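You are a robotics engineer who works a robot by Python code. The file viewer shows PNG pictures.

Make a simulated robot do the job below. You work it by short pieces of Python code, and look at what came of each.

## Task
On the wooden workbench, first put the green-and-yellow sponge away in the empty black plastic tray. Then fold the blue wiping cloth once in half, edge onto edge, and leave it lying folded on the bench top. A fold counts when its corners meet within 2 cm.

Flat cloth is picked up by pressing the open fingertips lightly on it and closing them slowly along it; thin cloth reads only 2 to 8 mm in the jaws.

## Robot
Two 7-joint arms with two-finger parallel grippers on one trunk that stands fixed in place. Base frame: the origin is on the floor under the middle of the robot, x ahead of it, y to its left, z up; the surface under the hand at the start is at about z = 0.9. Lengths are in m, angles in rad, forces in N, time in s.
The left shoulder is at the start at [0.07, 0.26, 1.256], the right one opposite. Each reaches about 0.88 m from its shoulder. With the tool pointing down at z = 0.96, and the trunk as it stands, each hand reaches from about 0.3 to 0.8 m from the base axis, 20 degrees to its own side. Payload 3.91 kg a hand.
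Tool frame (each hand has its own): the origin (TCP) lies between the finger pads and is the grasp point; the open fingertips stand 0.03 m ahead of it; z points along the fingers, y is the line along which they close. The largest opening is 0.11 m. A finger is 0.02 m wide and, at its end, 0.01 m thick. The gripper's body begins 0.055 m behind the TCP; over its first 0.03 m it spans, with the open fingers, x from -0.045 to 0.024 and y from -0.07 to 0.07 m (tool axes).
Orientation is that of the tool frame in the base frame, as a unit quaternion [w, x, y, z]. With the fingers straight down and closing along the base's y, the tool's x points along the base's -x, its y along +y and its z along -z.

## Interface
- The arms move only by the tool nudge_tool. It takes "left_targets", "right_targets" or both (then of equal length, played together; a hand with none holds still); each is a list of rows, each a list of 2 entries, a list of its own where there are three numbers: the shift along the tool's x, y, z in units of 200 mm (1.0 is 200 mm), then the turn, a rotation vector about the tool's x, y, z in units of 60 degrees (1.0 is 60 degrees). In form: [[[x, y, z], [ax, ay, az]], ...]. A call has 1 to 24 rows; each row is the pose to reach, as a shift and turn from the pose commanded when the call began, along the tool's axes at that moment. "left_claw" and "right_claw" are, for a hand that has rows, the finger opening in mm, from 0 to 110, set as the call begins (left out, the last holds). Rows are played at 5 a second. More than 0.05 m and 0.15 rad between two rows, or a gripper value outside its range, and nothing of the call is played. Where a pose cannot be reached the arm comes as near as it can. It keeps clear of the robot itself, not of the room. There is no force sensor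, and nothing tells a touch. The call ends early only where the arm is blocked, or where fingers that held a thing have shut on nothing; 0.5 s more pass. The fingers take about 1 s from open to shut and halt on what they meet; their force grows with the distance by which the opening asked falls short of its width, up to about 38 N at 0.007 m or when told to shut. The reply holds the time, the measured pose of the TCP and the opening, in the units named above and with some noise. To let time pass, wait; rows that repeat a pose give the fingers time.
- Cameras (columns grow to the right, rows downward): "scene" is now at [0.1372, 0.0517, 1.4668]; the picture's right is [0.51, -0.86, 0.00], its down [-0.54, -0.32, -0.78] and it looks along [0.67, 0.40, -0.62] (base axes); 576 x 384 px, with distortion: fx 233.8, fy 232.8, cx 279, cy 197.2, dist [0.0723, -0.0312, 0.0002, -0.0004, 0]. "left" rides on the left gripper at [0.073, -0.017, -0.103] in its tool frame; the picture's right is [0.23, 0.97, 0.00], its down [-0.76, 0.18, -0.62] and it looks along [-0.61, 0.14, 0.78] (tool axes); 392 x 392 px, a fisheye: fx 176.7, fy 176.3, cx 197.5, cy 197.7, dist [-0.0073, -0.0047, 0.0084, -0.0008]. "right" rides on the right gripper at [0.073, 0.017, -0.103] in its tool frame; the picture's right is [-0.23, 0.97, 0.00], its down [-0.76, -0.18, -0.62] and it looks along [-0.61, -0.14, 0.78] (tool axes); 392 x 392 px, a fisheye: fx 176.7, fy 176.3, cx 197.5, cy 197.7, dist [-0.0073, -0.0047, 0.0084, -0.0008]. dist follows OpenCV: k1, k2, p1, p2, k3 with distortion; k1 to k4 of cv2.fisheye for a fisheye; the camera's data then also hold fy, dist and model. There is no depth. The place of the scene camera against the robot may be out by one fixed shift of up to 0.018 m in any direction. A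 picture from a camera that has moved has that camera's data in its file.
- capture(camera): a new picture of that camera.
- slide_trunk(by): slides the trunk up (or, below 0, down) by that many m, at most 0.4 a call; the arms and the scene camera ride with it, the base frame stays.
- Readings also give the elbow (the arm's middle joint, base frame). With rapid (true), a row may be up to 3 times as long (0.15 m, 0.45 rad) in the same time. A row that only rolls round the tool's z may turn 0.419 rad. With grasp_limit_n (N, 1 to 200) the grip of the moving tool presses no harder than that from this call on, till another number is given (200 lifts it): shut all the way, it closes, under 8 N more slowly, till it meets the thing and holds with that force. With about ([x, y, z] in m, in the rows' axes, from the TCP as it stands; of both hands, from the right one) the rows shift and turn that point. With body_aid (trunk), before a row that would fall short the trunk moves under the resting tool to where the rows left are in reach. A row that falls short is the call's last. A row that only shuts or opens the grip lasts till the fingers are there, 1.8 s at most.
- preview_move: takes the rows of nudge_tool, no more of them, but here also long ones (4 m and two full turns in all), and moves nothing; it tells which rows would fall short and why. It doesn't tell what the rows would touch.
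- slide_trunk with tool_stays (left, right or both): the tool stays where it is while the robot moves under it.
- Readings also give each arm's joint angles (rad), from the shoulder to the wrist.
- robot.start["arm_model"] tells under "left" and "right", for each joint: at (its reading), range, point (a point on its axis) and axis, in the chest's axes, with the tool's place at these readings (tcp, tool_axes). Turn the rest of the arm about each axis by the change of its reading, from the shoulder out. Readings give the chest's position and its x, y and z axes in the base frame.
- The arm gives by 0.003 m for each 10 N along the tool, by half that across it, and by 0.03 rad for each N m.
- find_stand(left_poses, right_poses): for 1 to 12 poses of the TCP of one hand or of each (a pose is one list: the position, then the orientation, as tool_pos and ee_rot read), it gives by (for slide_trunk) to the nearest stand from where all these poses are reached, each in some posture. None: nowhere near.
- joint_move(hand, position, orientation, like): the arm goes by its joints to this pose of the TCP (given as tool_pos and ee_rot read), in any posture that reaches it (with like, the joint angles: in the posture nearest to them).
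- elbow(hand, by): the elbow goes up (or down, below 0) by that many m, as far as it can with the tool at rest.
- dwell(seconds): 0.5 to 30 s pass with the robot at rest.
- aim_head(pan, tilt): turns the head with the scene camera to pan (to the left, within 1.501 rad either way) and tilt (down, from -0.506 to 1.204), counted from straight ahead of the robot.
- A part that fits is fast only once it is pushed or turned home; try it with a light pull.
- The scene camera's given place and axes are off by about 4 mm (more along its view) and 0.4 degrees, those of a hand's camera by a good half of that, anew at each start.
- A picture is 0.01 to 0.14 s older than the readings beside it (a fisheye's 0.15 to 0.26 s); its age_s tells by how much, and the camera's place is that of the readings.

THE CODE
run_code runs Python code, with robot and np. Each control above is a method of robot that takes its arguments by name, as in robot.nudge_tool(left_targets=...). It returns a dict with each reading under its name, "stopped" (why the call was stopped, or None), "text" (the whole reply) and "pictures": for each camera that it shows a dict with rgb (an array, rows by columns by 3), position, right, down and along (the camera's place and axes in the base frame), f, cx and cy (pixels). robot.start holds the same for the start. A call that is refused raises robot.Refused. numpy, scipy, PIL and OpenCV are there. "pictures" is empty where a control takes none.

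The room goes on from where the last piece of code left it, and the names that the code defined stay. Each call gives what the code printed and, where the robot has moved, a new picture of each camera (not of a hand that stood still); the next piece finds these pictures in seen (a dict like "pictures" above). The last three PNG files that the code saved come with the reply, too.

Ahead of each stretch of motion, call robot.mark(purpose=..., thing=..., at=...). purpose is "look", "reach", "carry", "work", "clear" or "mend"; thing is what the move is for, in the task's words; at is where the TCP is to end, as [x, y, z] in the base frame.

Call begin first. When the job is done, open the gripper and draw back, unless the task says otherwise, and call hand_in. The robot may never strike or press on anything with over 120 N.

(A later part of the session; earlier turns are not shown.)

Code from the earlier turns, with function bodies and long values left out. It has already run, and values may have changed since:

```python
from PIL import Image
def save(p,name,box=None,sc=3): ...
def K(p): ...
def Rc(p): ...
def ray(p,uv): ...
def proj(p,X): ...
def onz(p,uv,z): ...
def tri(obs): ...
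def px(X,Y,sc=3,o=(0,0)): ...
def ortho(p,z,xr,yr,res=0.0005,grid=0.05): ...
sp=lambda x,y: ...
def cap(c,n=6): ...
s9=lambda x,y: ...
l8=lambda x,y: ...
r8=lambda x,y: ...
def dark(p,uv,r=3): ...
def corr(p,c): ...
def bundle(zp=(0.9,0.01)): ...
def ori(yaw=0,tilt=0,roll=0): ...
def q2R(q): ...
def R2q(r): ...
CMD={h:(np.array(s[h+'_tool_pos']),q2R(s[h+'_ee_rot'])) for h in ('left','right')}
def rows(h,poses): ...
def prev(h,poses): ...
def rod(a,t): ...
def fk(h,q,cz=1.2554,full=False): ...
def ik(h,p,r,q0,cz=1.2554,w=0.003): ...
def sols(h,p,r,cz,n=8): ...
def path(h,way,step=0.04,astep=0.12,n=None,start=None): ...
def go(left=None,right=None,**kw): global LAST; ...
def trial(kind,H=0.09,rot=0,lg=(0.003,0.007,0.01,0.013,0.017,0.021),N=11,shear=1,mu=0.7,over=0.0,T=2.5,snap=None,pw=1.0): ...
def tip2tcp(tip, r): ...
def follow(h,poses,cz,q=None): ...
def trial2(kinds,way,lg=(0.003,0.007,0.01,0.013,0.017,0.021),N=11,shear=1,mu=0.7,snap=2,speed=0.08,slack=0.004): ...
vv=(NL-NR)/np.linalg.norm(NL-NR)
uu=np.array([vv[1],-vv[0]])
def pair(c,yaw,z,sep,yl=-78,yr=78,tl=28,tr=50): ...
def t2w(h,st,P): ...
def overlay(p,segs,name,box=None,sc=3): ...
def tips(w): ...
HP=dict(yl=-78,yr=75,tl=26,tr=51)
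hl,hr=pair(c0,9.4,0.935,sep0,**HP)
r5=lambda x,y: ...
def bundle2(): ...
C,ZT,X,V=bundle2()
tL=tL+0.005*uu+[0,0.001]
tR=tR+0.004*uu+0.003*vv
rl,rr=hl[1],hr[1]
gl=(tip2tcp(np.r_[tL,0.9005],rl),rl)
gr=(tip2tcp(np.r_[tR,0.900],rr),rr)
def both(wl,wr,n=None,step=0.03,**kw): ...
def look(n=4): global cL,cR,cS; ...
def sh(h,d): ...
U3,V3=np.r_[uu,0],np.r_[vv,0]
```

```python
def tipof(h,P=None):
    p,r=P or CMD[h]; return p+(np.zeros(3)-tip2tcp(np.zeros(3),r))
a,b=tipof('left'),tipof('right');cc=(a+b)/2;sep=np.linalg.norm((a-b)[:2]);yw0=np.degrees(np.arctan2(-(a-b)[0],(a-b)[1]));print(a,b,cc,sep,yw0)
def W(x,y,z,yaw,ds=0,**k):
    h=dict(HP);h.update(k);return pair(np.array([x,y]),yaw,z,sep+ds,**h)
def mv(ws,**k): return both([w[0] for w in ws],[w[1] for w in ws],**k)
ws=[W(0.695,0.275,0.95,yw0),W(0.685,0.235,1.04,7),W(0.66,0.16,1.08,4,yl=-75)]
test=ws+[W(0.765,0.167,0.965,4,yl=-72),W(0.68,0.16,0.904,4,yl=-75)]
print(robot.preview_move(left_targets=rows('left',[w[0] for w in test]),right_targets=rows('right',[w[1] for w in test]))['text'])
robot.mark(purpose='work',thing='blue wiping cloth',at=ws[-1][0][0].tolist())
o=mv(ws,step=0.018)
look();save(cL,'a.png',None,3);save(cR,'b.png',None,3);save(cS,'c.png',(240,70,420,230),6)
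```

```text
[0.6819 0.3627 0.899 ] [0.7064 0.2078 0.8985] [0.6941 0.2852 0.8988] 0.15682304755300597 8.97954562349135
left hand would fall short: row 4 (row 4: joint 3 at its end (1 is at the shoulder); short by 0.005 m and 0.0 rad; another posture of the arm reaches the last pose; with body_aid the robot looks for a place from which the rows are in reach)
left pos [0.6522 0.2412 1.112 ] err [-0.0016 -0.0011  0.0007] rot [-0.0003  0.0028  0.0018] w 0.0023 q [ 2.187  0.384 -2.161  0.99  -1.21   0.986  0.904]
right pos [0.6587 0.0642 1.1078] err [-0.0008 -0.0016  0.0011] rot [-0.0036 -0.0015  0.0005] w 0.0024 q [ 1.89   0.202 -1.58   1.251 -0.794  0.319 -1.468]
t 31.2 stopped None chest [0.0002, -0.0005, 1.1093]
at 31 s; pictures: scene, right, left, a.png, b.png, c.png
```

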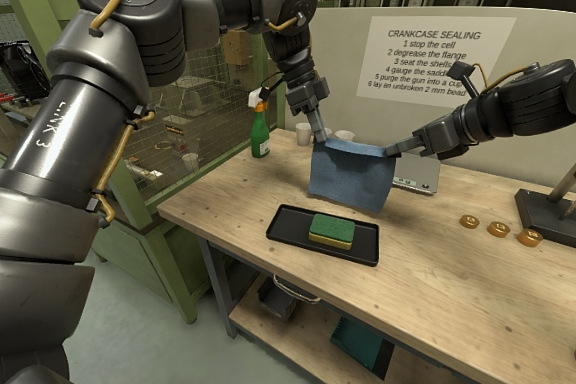

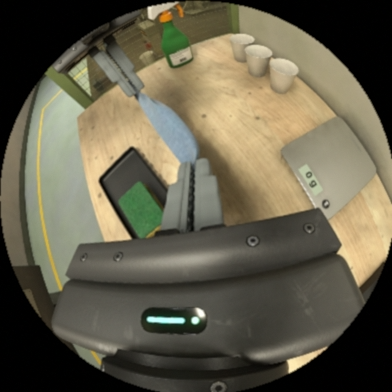

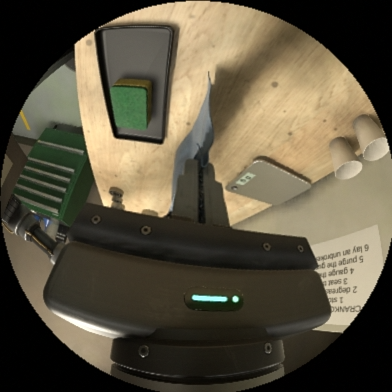

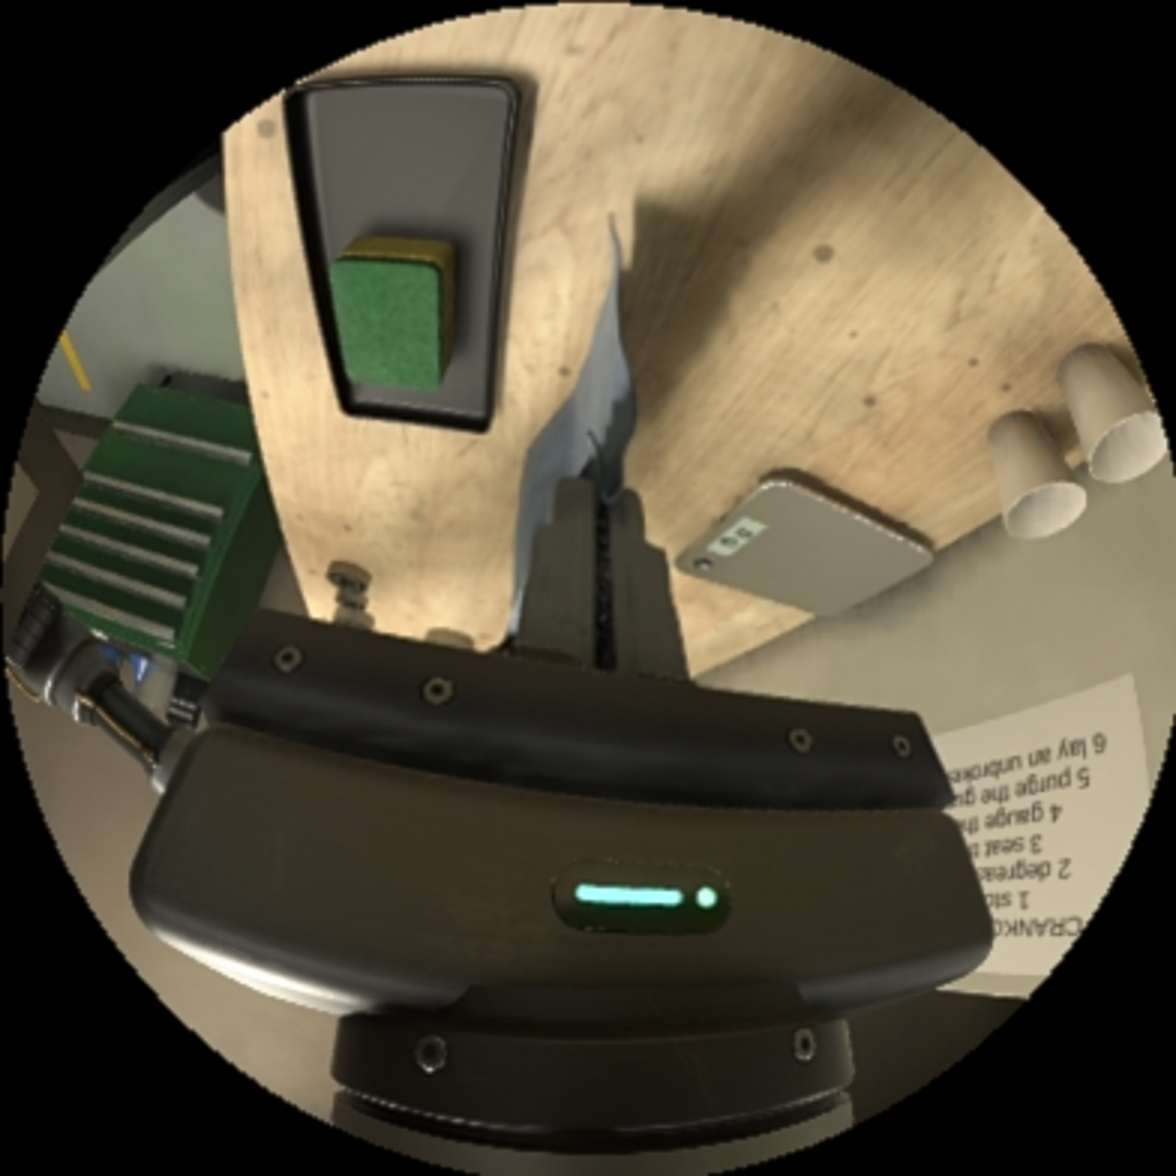

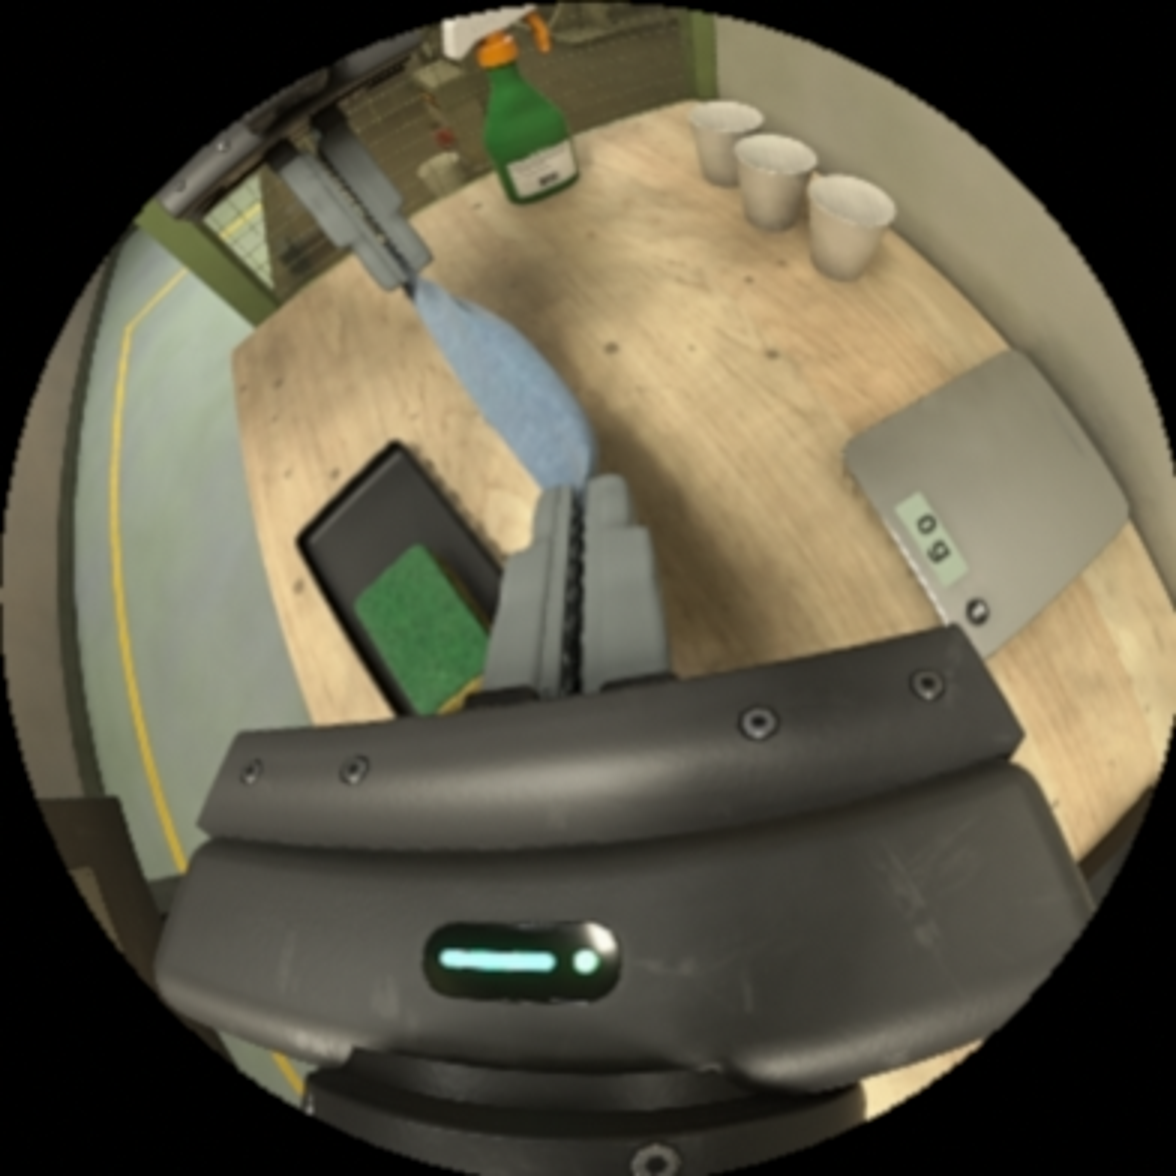

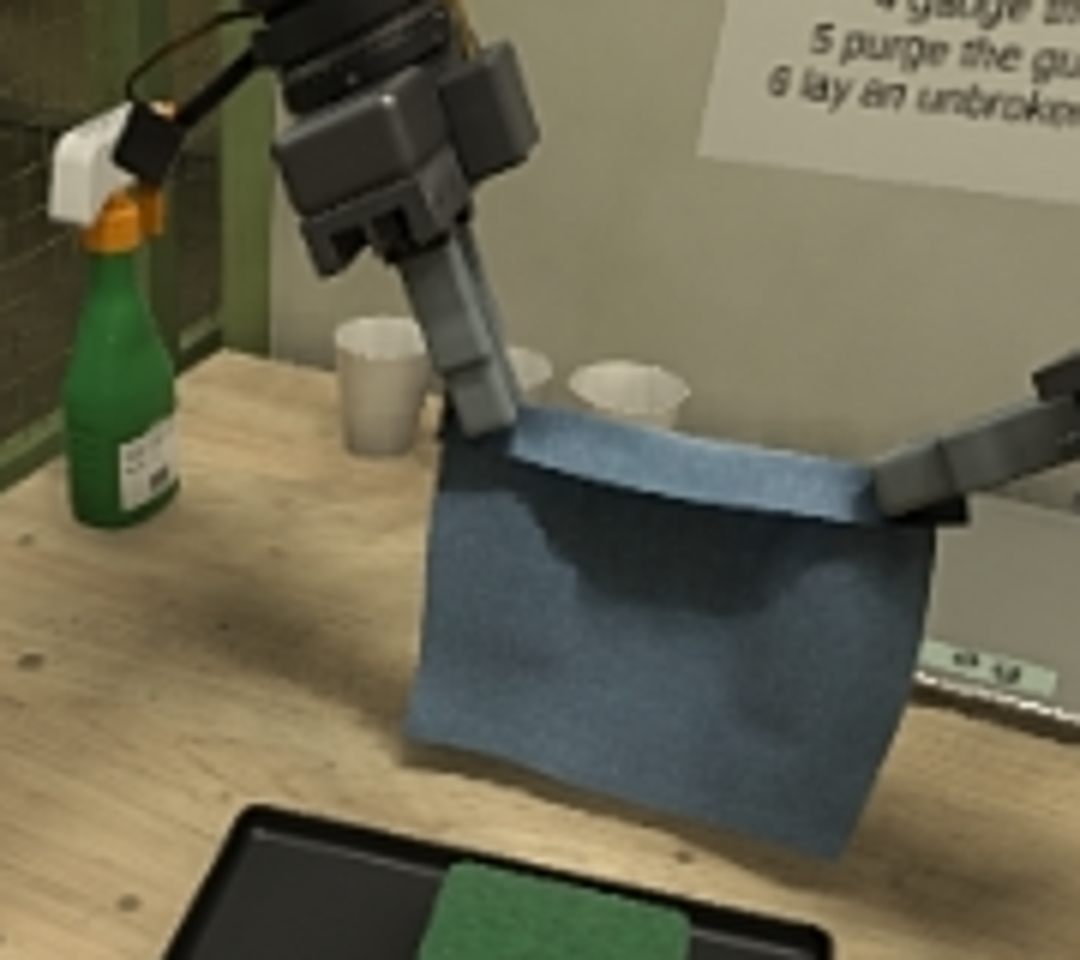

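```python
s6=lambda x,y:px(x,y,6,(240,70))
print('BL',tri([(cS,s6(405,735)),(cL,px(611,210))]))
d=ray(cS,s6(836,860));print('BR',cS['position']+d*(0.667-cS['position'][0])/d[0])
d=ray(cS,s6(620,800));print('Bm',cS['position']+d*(0.667-cS['position'][0])/d[0])
d=ray(cS,s6(968,524));print('TR',cS['position']+d*(0.655-cS['position'][0])/d[0],tipof('right'),tipof('left'))
def pv(ws): return robot.preview_move(left_targets=rows('left',[w[0] for w in ws]),right_targets=rows('right',[w[1] for w in ws]))['text']
for xe,yl,tl in ((0.755,-72,30),(0.765,-70,32),(0.775,-68,35)):
    test=[W(0.675,0.16,1.05,4,yl=-74),W(0.72,0.163,1.01,4,yl=-72,tl=28),W(xe,0.166,0.975,4,yl=yl,tl=tl),W(0.74,0.165,0.94,4,yl=-72,tl=30),W(0.69,0.16,0.904,4,yl=-75)]
    print(xe,pv(test))
```

```text
BL (array([0.6391, 0.2515, 0.9287]), [array([-0.7,  0.3]), array([0.3, 1.3])])
BR [0.667  0.0621 0.9167]
Bm [0.667  0.1541 0.9111]
TR [0.655  0.059  1.0833] [0.6655 0.0818 1.08  ] [0.6545 0.2382 1.08  ]
0.755 every row is in reach
0.765 every row is in reach
0.775 every row is in reach
at 33 s; pictures: scene
```

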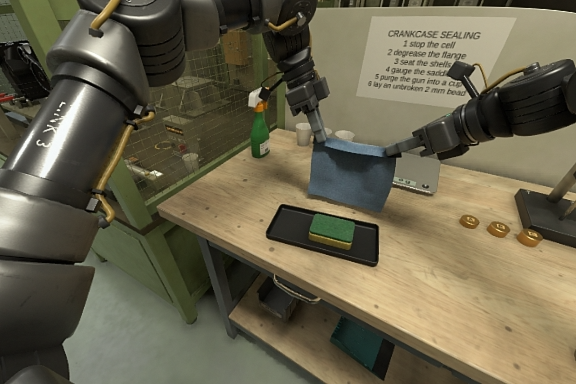

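```python
ws=[W(0.667,0.1605,1.06,4,yl=-75),W(0.70,0.163,1.034,4,yl=-74,tl=27),W(0.737,0.165,1.0,4,yl=-72,tl=30),W(0.765,0.167,0.968,4,yl=-70,tl=32)]
robot.mark(purpose='work',thing='blue wiping cloth',at=ws[-1][0][0].tolist())
o=mv(ws,step=0.016)
look();save(cL,'a.png',(60,60,330,260),4);save(cR,'b.png',(60,30,330,260),4);save(cS,'c.png',(270,120,430,240),7)
```

```text
left pos [0.7562 0.253  0.9985] err [-0.0015  0.0006 -0.0002] rot [ 0.0009 -0.0016 -0.0034] w 0.0023 q [ 1.824  0.187 -2.433  0.391 -0.74   1.292  1.065]
right pos [0.7642 0.0701 0.9955] err [-0.0003 -0.0027  0.0008] rot [-0.0036 -0.0015  0.0005] w 0.0024 q [ 1.705 -0.099 -1.852  0.501 -0.602  0.686 -1.71 ]
t 36.0 stopped None chest [0.0, 0.0007, 1.1122]
at 36 s; pictures: scene, right, left, a.png, b.png, c.png
```

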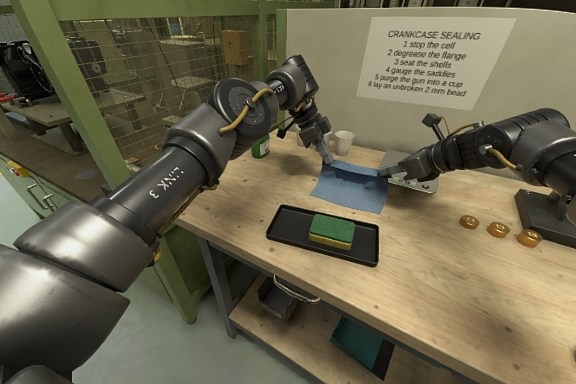

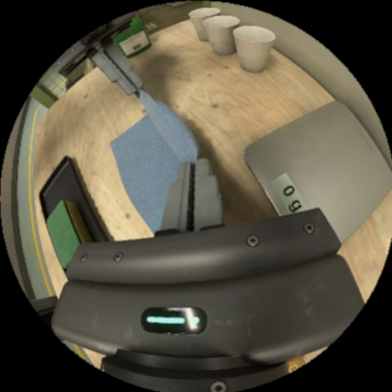

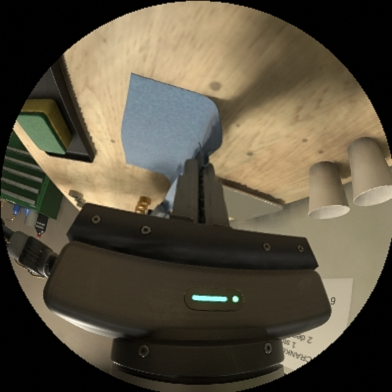

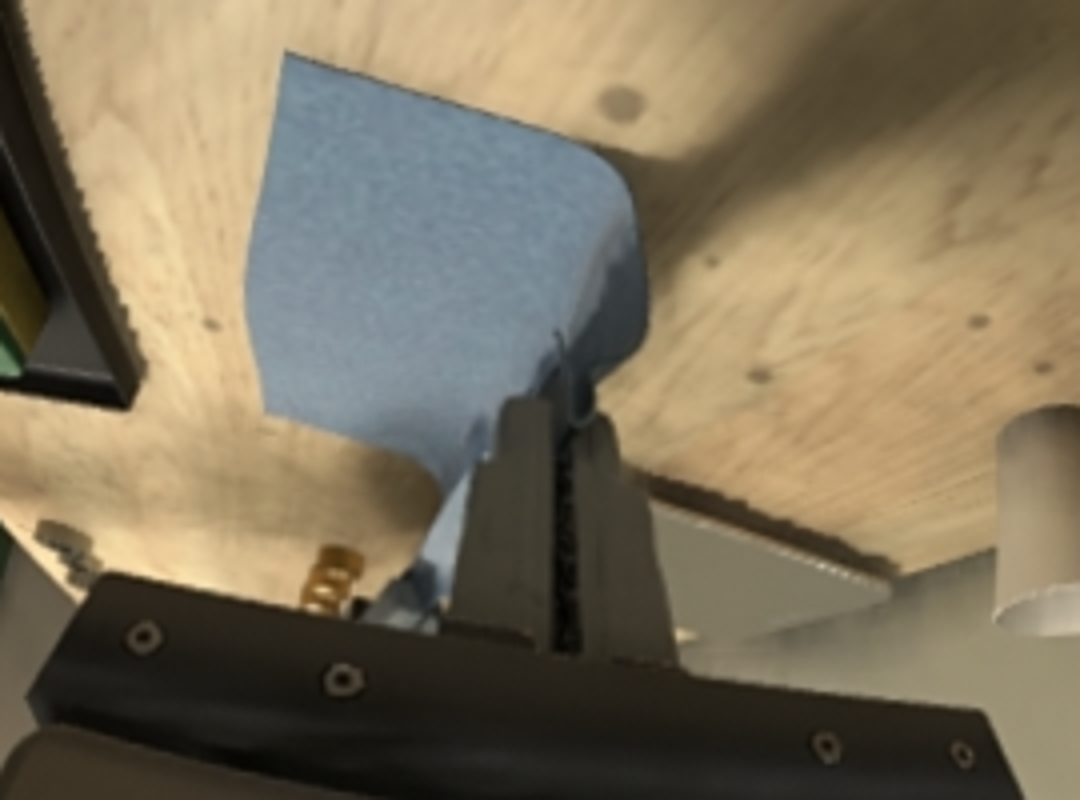

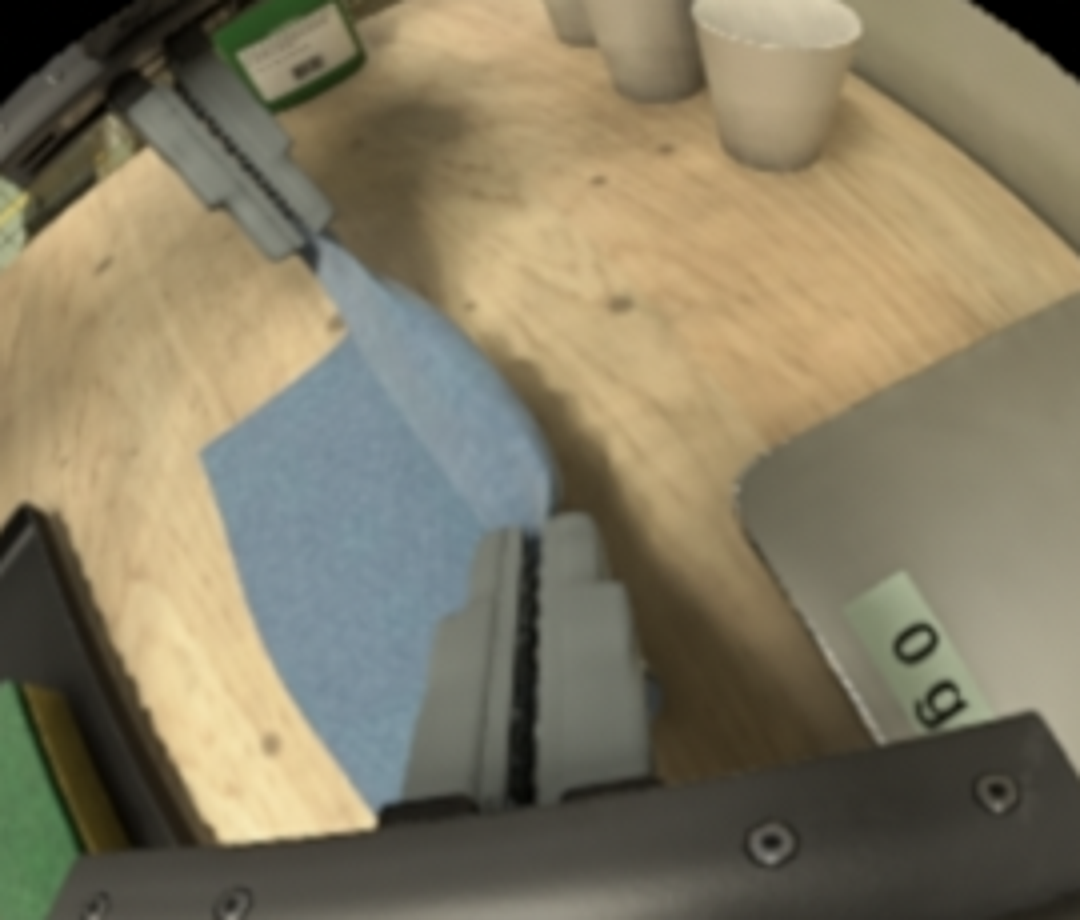

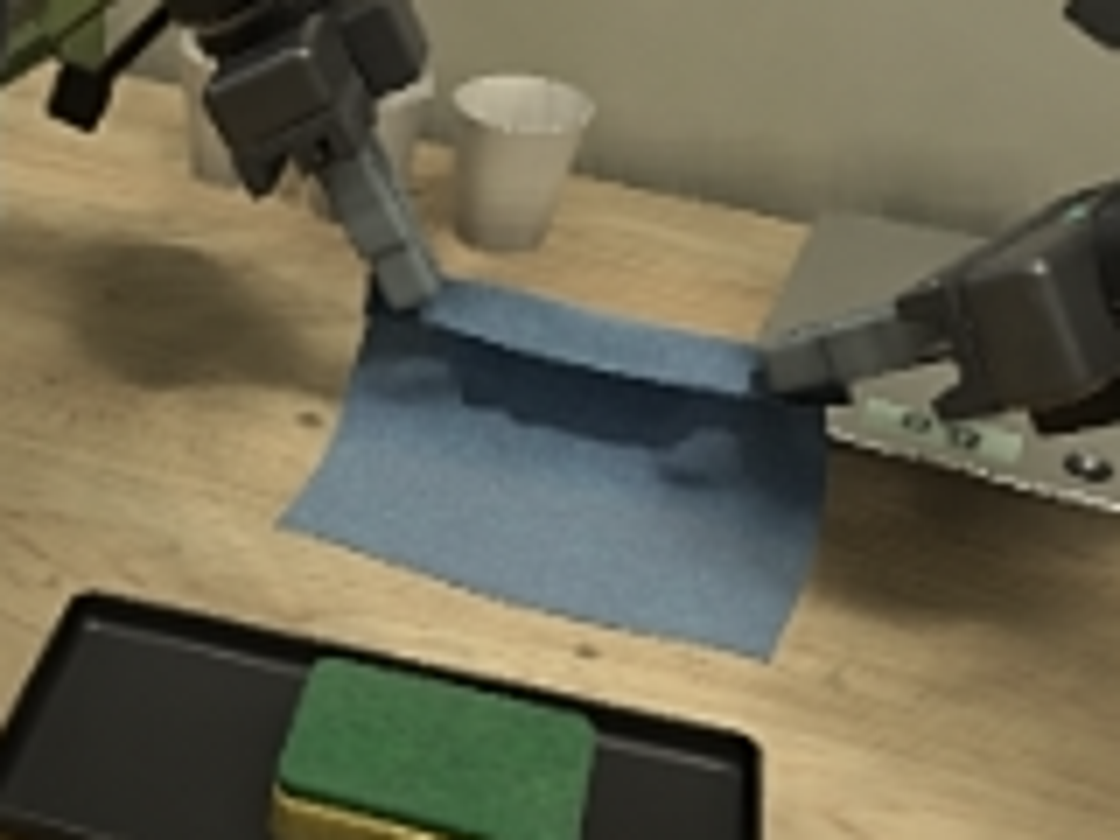

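```python
l4=lambda x,y:px(x,y,4,(60,60));r4=lambda x,y:px(x,y,4,(60,30));s7=lambda x,y:px(x,y,7,(270,120))
print('BL',onz(cL,l4(286,51),.901),onz(cR,r4(199,455),.901),onz(cS,s7(276,523),.901))
print('BR',onz(cL,l4(264,413),.901),onz(cS,s7(769,661),.901))
print('k5',X['k5'],onz(cL,l4(211,324),.9),onz(cR,r4(270,744),.9),onz(cS,s7(587,651),.9))
print('TL',tri([(cL,l4(557,331)),(cS,s7(368,312))]),'TR',tri([(cL,l4(352,598)),(cS,s7(853,402))]),tipof('left'),tipof('right'))
Image.fromarray(np.hstack([ortho(p,.901,(0.6,0.85),(0.0,0.3),0.0005) for p in (cL,cR,cS)])).save('a.png')
```

```text
BL [0.6713 0.2574 0.901 ] [0.6708 0.2547 0.901 ] [0.6696 0.2553 0.901 ]
BR [0.6862 0.0613 0.901 ] [0.6844 0.0604 0.901 ]
k5 [0.6568 0.1191 0.9002] [0.6585 0.1229 0.9   ] [0.6582 0.1221 0.9   ] [0.657  0.1202 0.9   ]
TL (array([0.752 , 0.2559, 0.9596]), [array([0.5, 1.8]), array([-0.3,  0.4])]) TR (array([0.7478, 0.0645, 0.9779]), [array([0.3, 1. ]), array([-0.4,  0.6])]) [0.7595 0.2452 0.968 ] [0.7705 0.0888 0.968 ]
at 36 s; pictures: a.png
```

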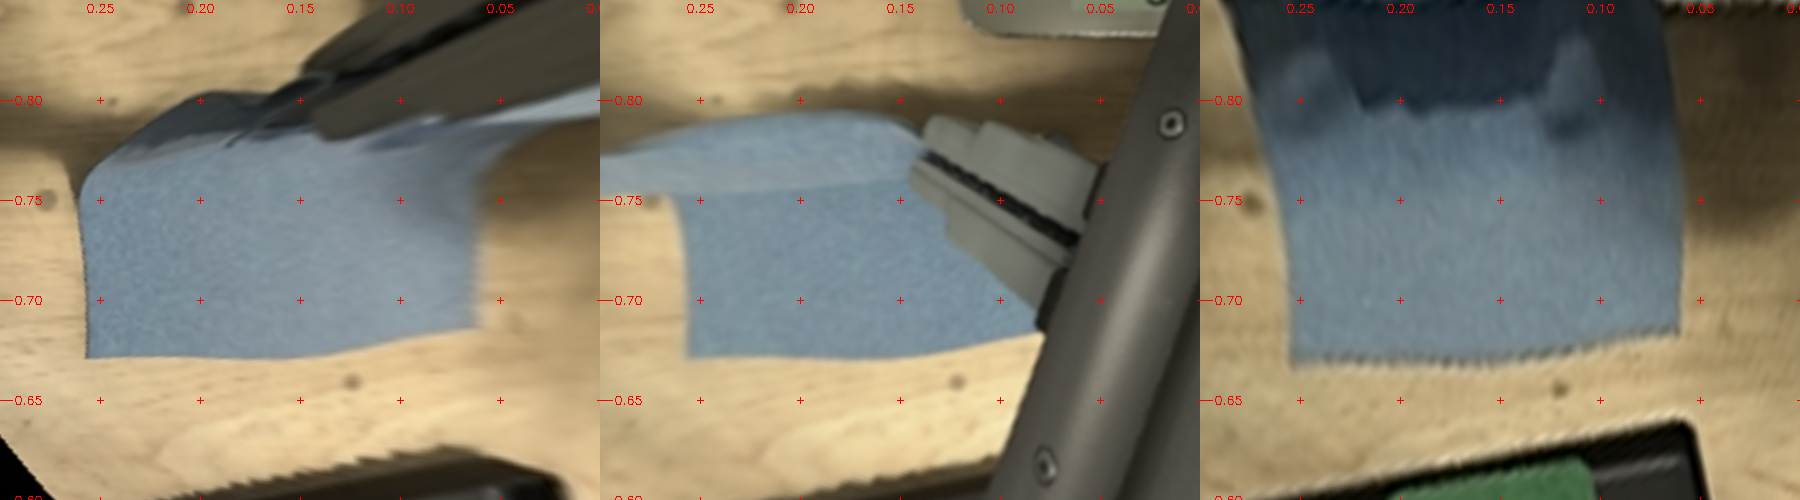

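```python
ws=[W(0.752,0.1665,0.947,4,yl=-71,tl=31),W(0.728,0.165,0.931,4,yl=-74,tl=29),W(0.702,0.163,0.917,3.8,yl=-77,tl=27)]
robot.mark(purpose='work',thing='blue wiping cloth',at=ws[-1][0][0].tolist())
o=mv(ws,step=0.013)
look();save(cL,'a.png',(100,100,300,240),6);save(cR,'b.png',(60,30,330,260),4);save(cS,'c.png',(270,120,430,240),7)
```

```text
left pos [0.6964 0.2452 0.9482] err [ 0.0002 -0.0007 -0.0001] rot [-0.0026  0.0055 -0.0024] w 0.0023 q [ 1.861  0.387 -2.107  0.887 -1.028  0.84   0.836]
right pos [0.6998 0.0663 0.9426] err [-0.0014 -0.0025 -0.0011] rot [-0.0051  0.0007  0.0035] w 0.0024 q [ 1.621  0.152 -1.693  1.096 -0.604  0.269 -1.667]
t 38.3 stopped None chest [0.0, 0.0003, 1.1121]
at 38 s; pictures: scene, right, left, a.png, b.png, c.png
```

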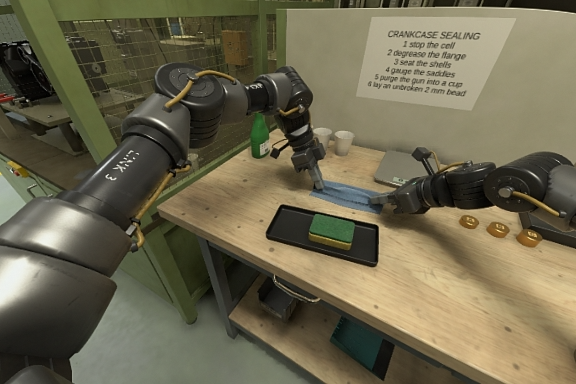

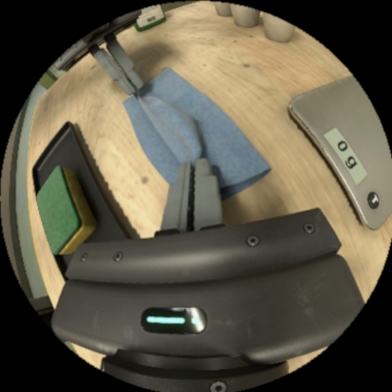

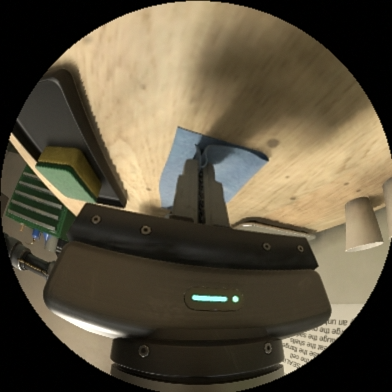

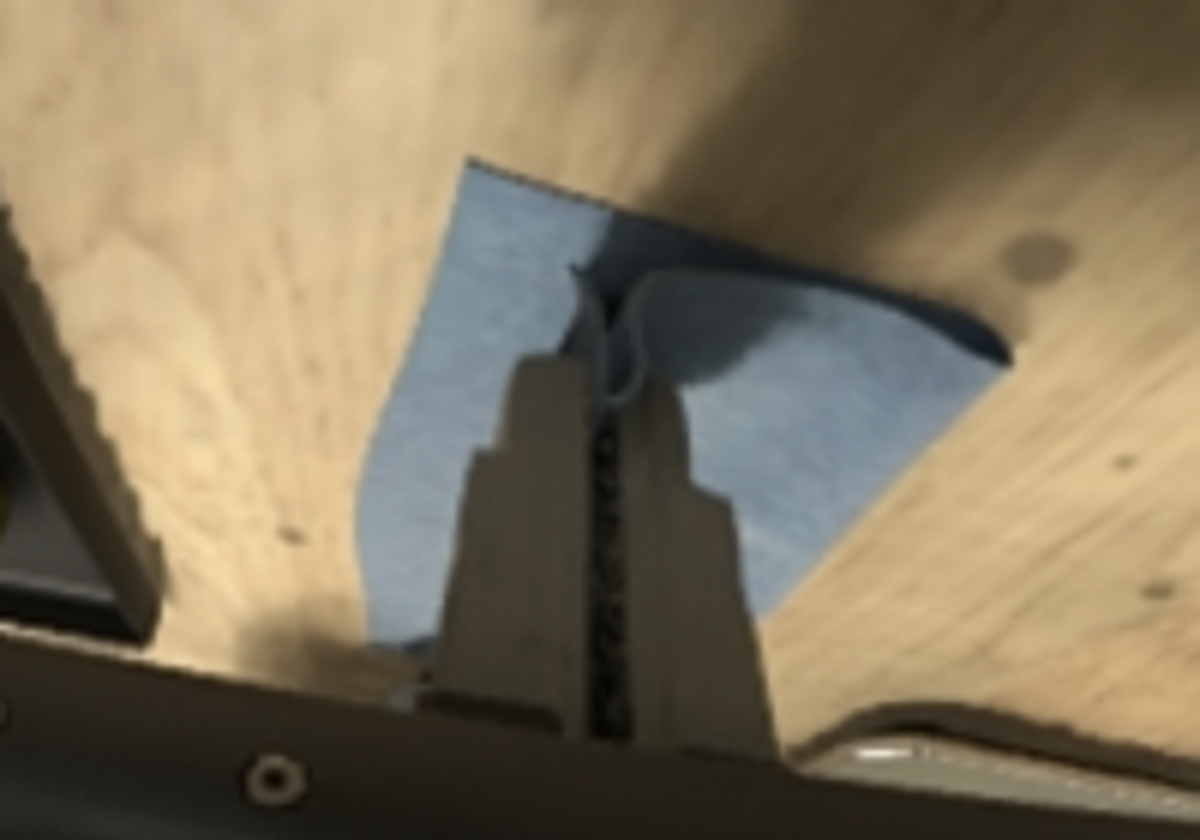

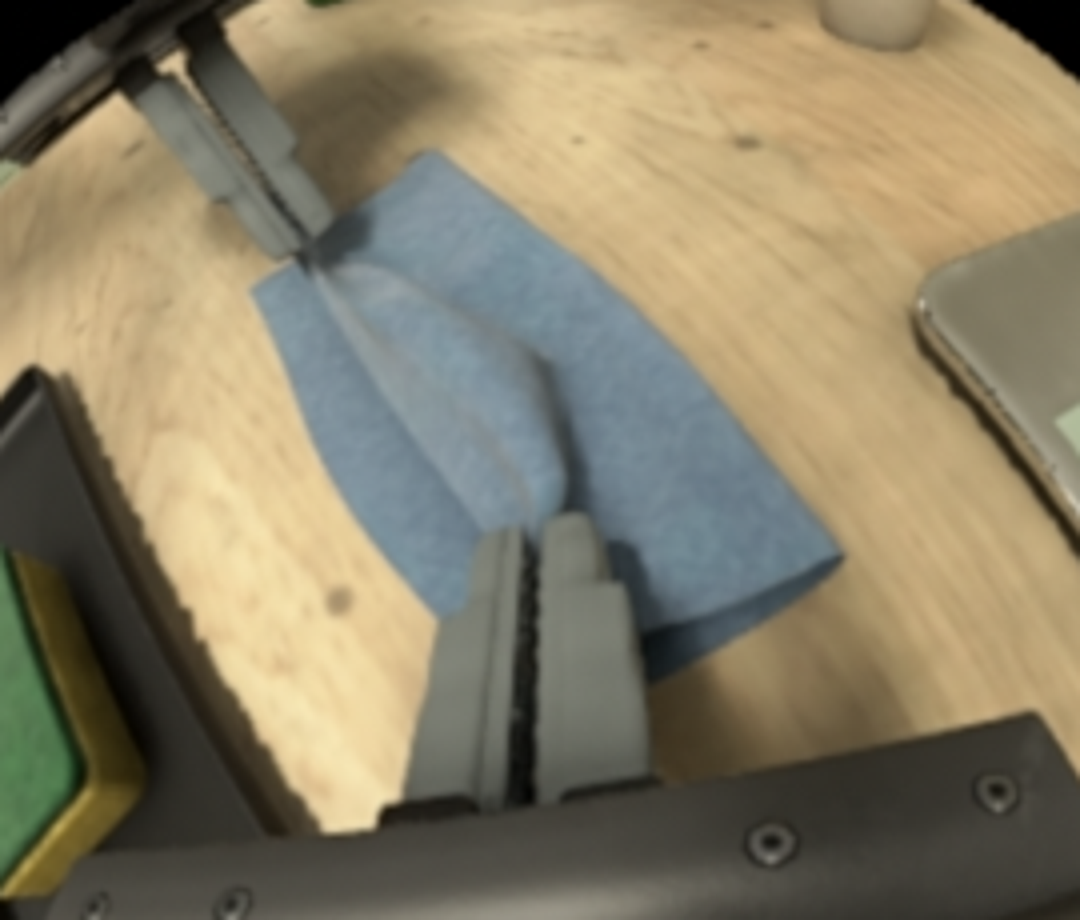

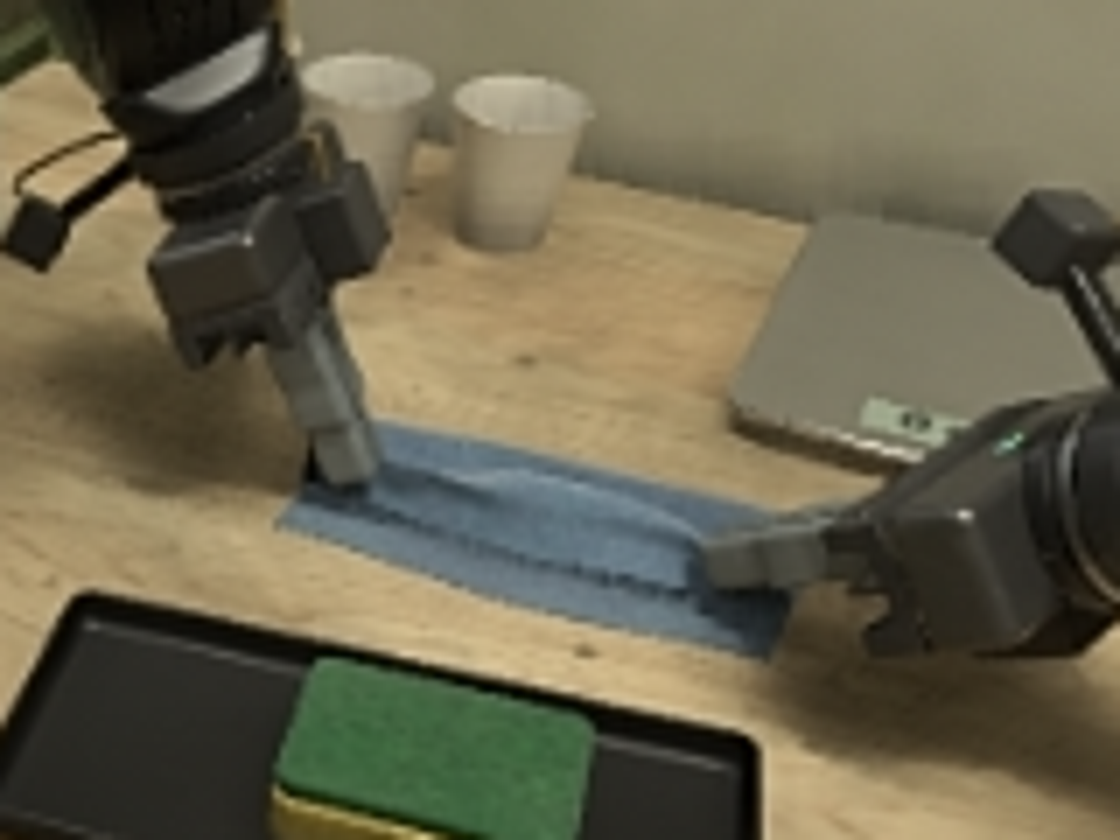

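```python
w=W(0.705,0.1635,0.9008,3.8,yl=-78,tl=26)
robot.mark(purpose='work',thing='blue wiping cloth',at=w[0][0].tolist())
o=mv([w],n=4)
if o and not o['stopped']:
    for wd in (13,22):
        o=go([sh('left',[0,0.0005,0])],[sh('right',[0,-0.001,0])],left_claw=wd,right_claw=wd)
look();save(cL,'a.png',(100,100,300,240),6);save(cR,'b.png',(60,30,330,260),4);save(cS,'c.png',(270,120,430,240),7)
```

```text
left pos [0.698  0.2453 0.9347] err [-0.0013 -0.0006  0.0026] rot [-0.0006 -0.0037 -0.0019] w 0.0023 q [ 1.838  0.368 -2.126  0.866 -1.012  0.833  0.813]
right pos [0.703  0.0677 0.9287] err [-0.0012 -0.0016  0.0012] rot [-0.0001 -0.0036 -0.0062] w 0.0024 q [ 1.595  0.141 -1.702  1.075 -0.583  0.26  -1.681]
t 39.6 stopped None chest [0.0, -0.0001, 1.1126]
left pos [0.6989 0.2451 0.9336] err [-0.0004 -0.0013  0.0015] rot [-0.0064  0.0015 -0.0032] w 0.0108 q [ 1.836  0.367 -2.129  0.853 -1.012  0.848  0.808]
right pos [0.7033 0.0666 0.9287] err [-0.0009 -0.0017  0.0012] rot [ 0.0008  0.0014 -0.0038] w 0.0108 q [ 1.595  0.143 -1.702  1.073 -0.586  0.267 -1.681]
t 40.5 stopped None chest [-0.0001, -0.0003, 1.1125]
left pos [0.6991 0.2454 0.9342] err [-0.0002 -0.0015  0.0021] rot [-0.0025  0.0058 -0.0041] w 0.0214 q [ 1.838  0.358 -2.14   0.843 -1.016  0.859  0.805]
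right pos [0.7026 0.0655 0.9289] err [-0.0016 -0.0018  0.0014] rot [ 0.0016 -0.0013 -0.0017] w 0.022 q [ 1.595  0.147 -1.7    1.079 -0.583  0.264 -1.681]
t 41.2 stopped None chest [-0.0001, -0.0002, 1.1124]
at 41 s; pictures: scene, right, left, a.png, b.png, c.png
```

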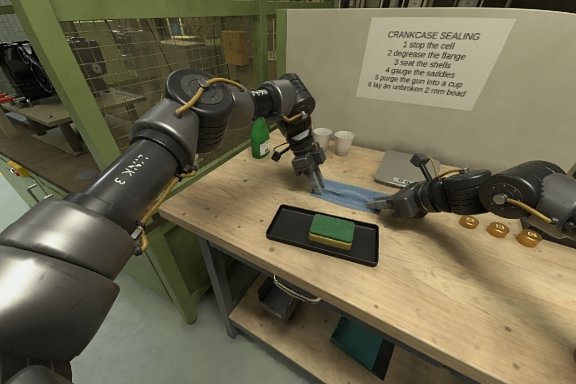

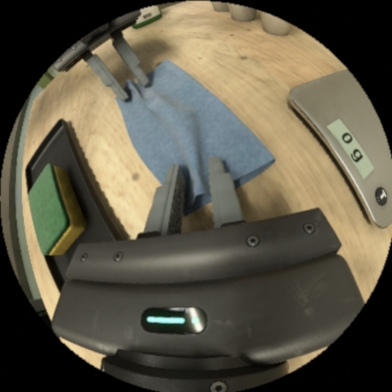

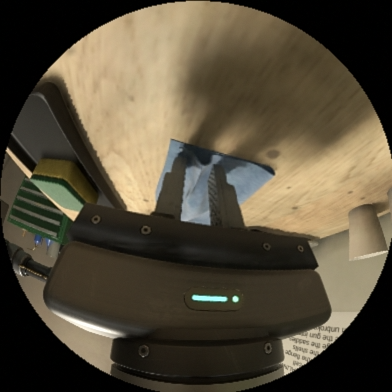

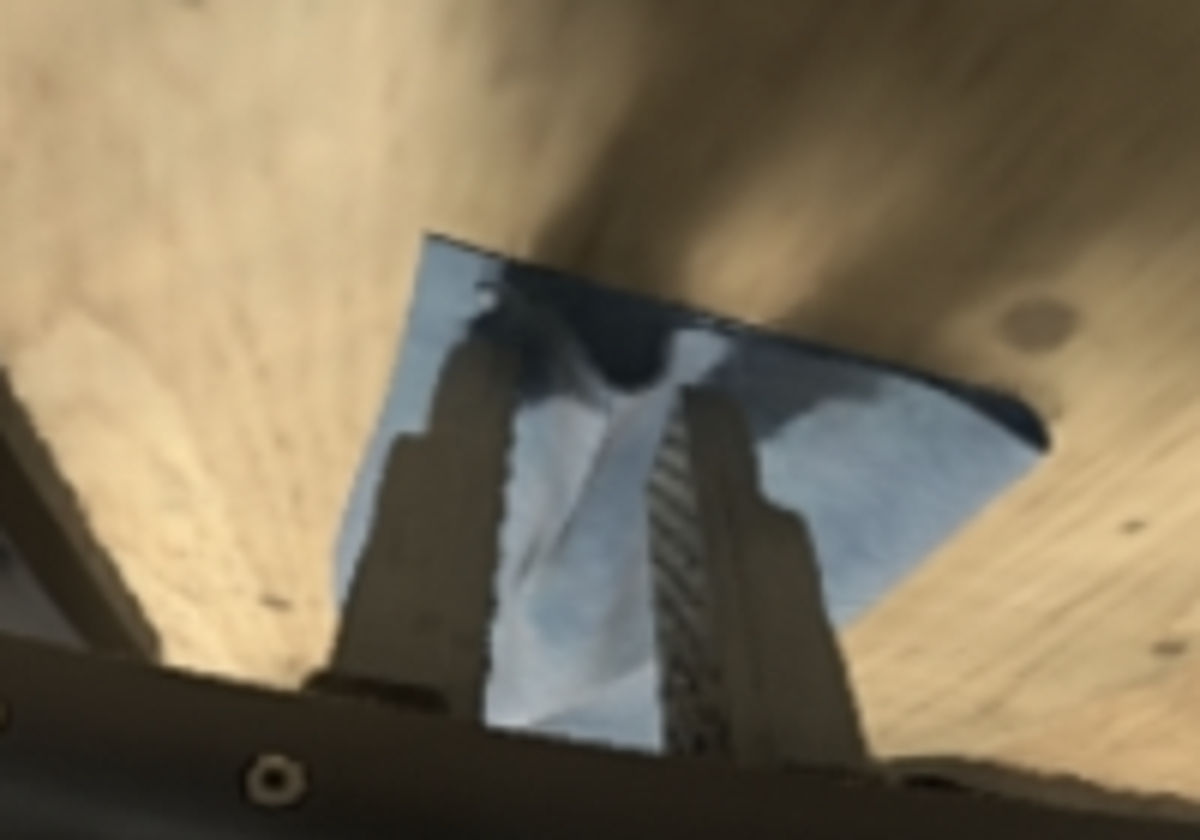

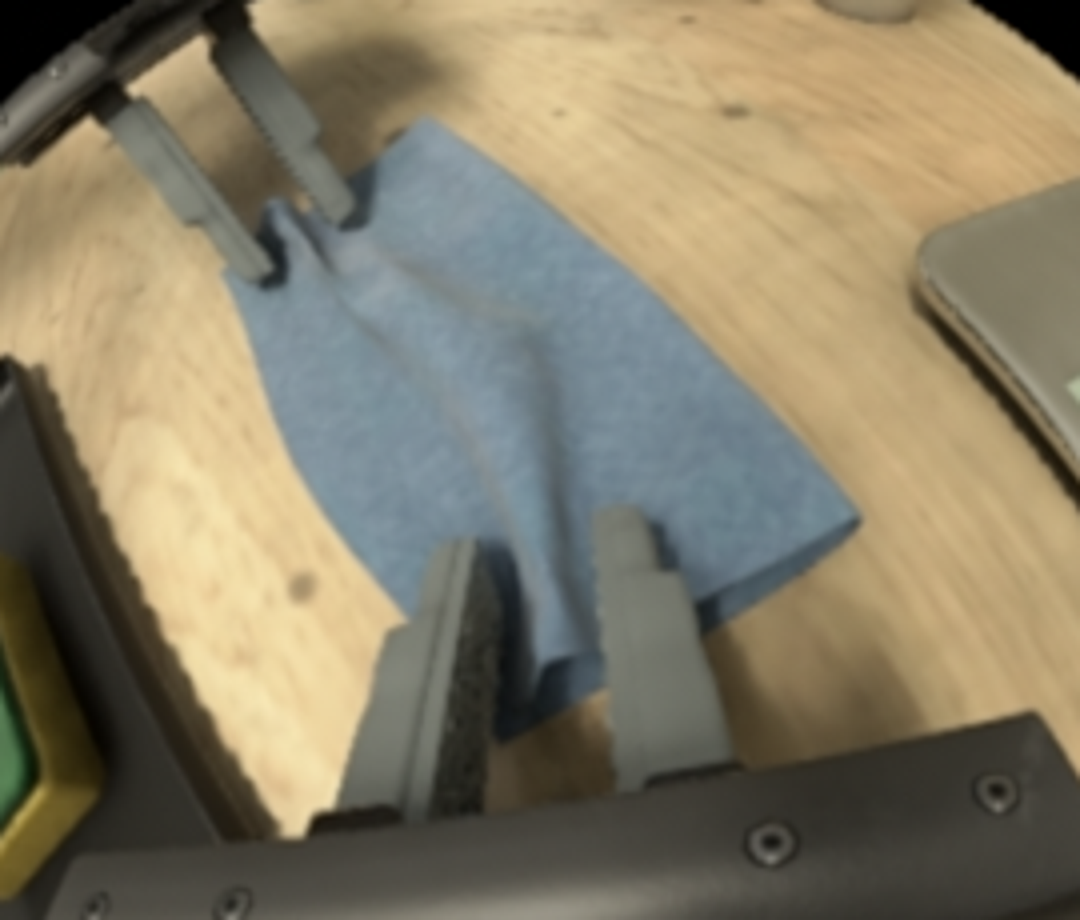

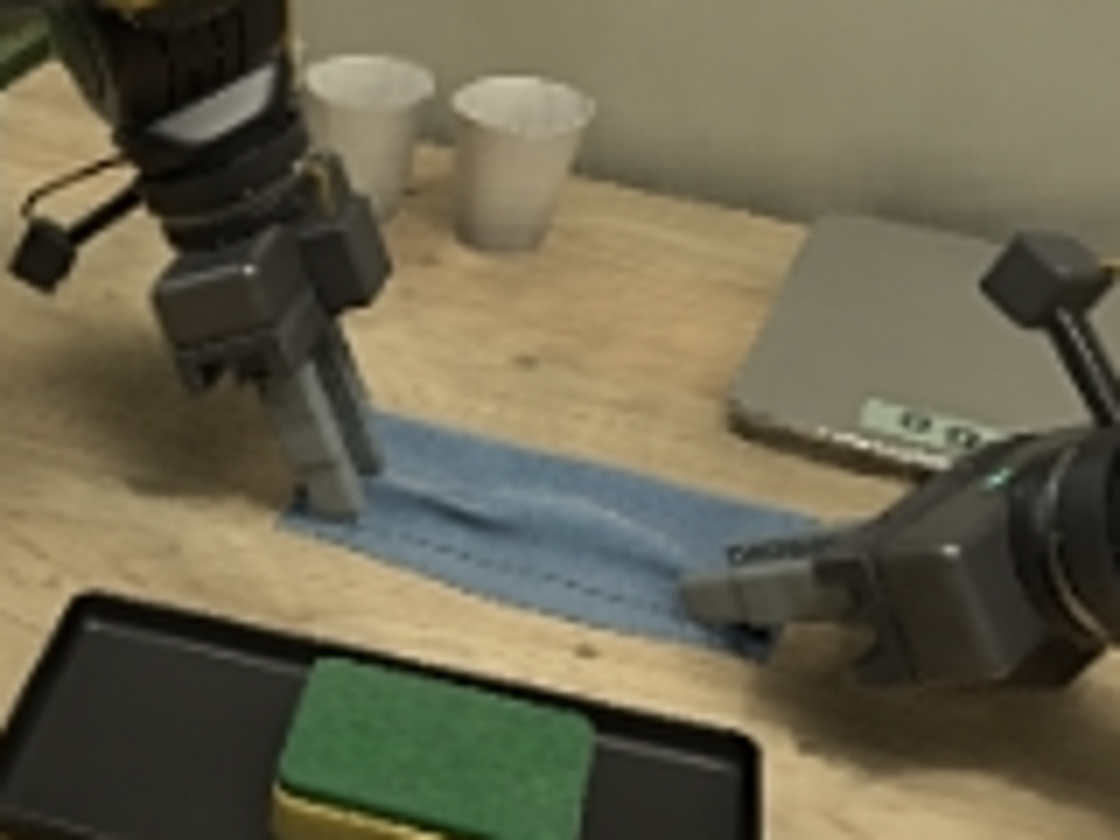

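```python
for wd in (31,40):
    o=go([sh('left',[-0.0005,0.0005,0])],[sh('right',[-0.0003,-0.0012,0])],left_claw=wd,right_claw=wd)
look();save(cL,'a.png',(100,100,300,240),6);save(cR,'b.png',(60,30,330,260),4);save(cS,'c.png',(270,120,430,240),7)
```

```text
left pos [0.6984 0.2462 0.934 ] err [-0.0004 -0.0012  0.0019] rot [-0.0005  0.0015 -0.0046] w 0.0313 q [ 1.838  0.365 -2.135  0.852 -1.014  0.85   0.805]
right pos [0.7023 0.0633 0.9289] err [-0.0016 -0.0028  0.0014] rot [ 0.0048 -0.0013 -0.003 ] w 0.0305 q [ 1.593  0.154 -1.698  1.089 -0.581  0.26  -1.681]
t 41.9 stopped None chest [0.0, -0.0003, 1.1125]
left pos [0.6975 0.2472 0.9329] err [-0.0008 -0.0007  0.0008] rot [-0.0034 -0.0018 -0.0053] w 0.0401 q [ 1.838  0.372 -2.129  0.86  -1.014  0.843  0.805]
right pos [0.7022 0.0626 0.929 ] err [-0.0014 -0.0023  0.0015] rot [ 0.0081 -0.0044 -0.0044] w 0.0397 q [ 1.592  0.157 -1.696  1.093 -0.578  0.26  -1.682]
t 42.5 stopped None chest [0.0, -0.0002, 1.1125]
at 43 s; pictures: scene, right, left, a.png, b.png, c.png
```

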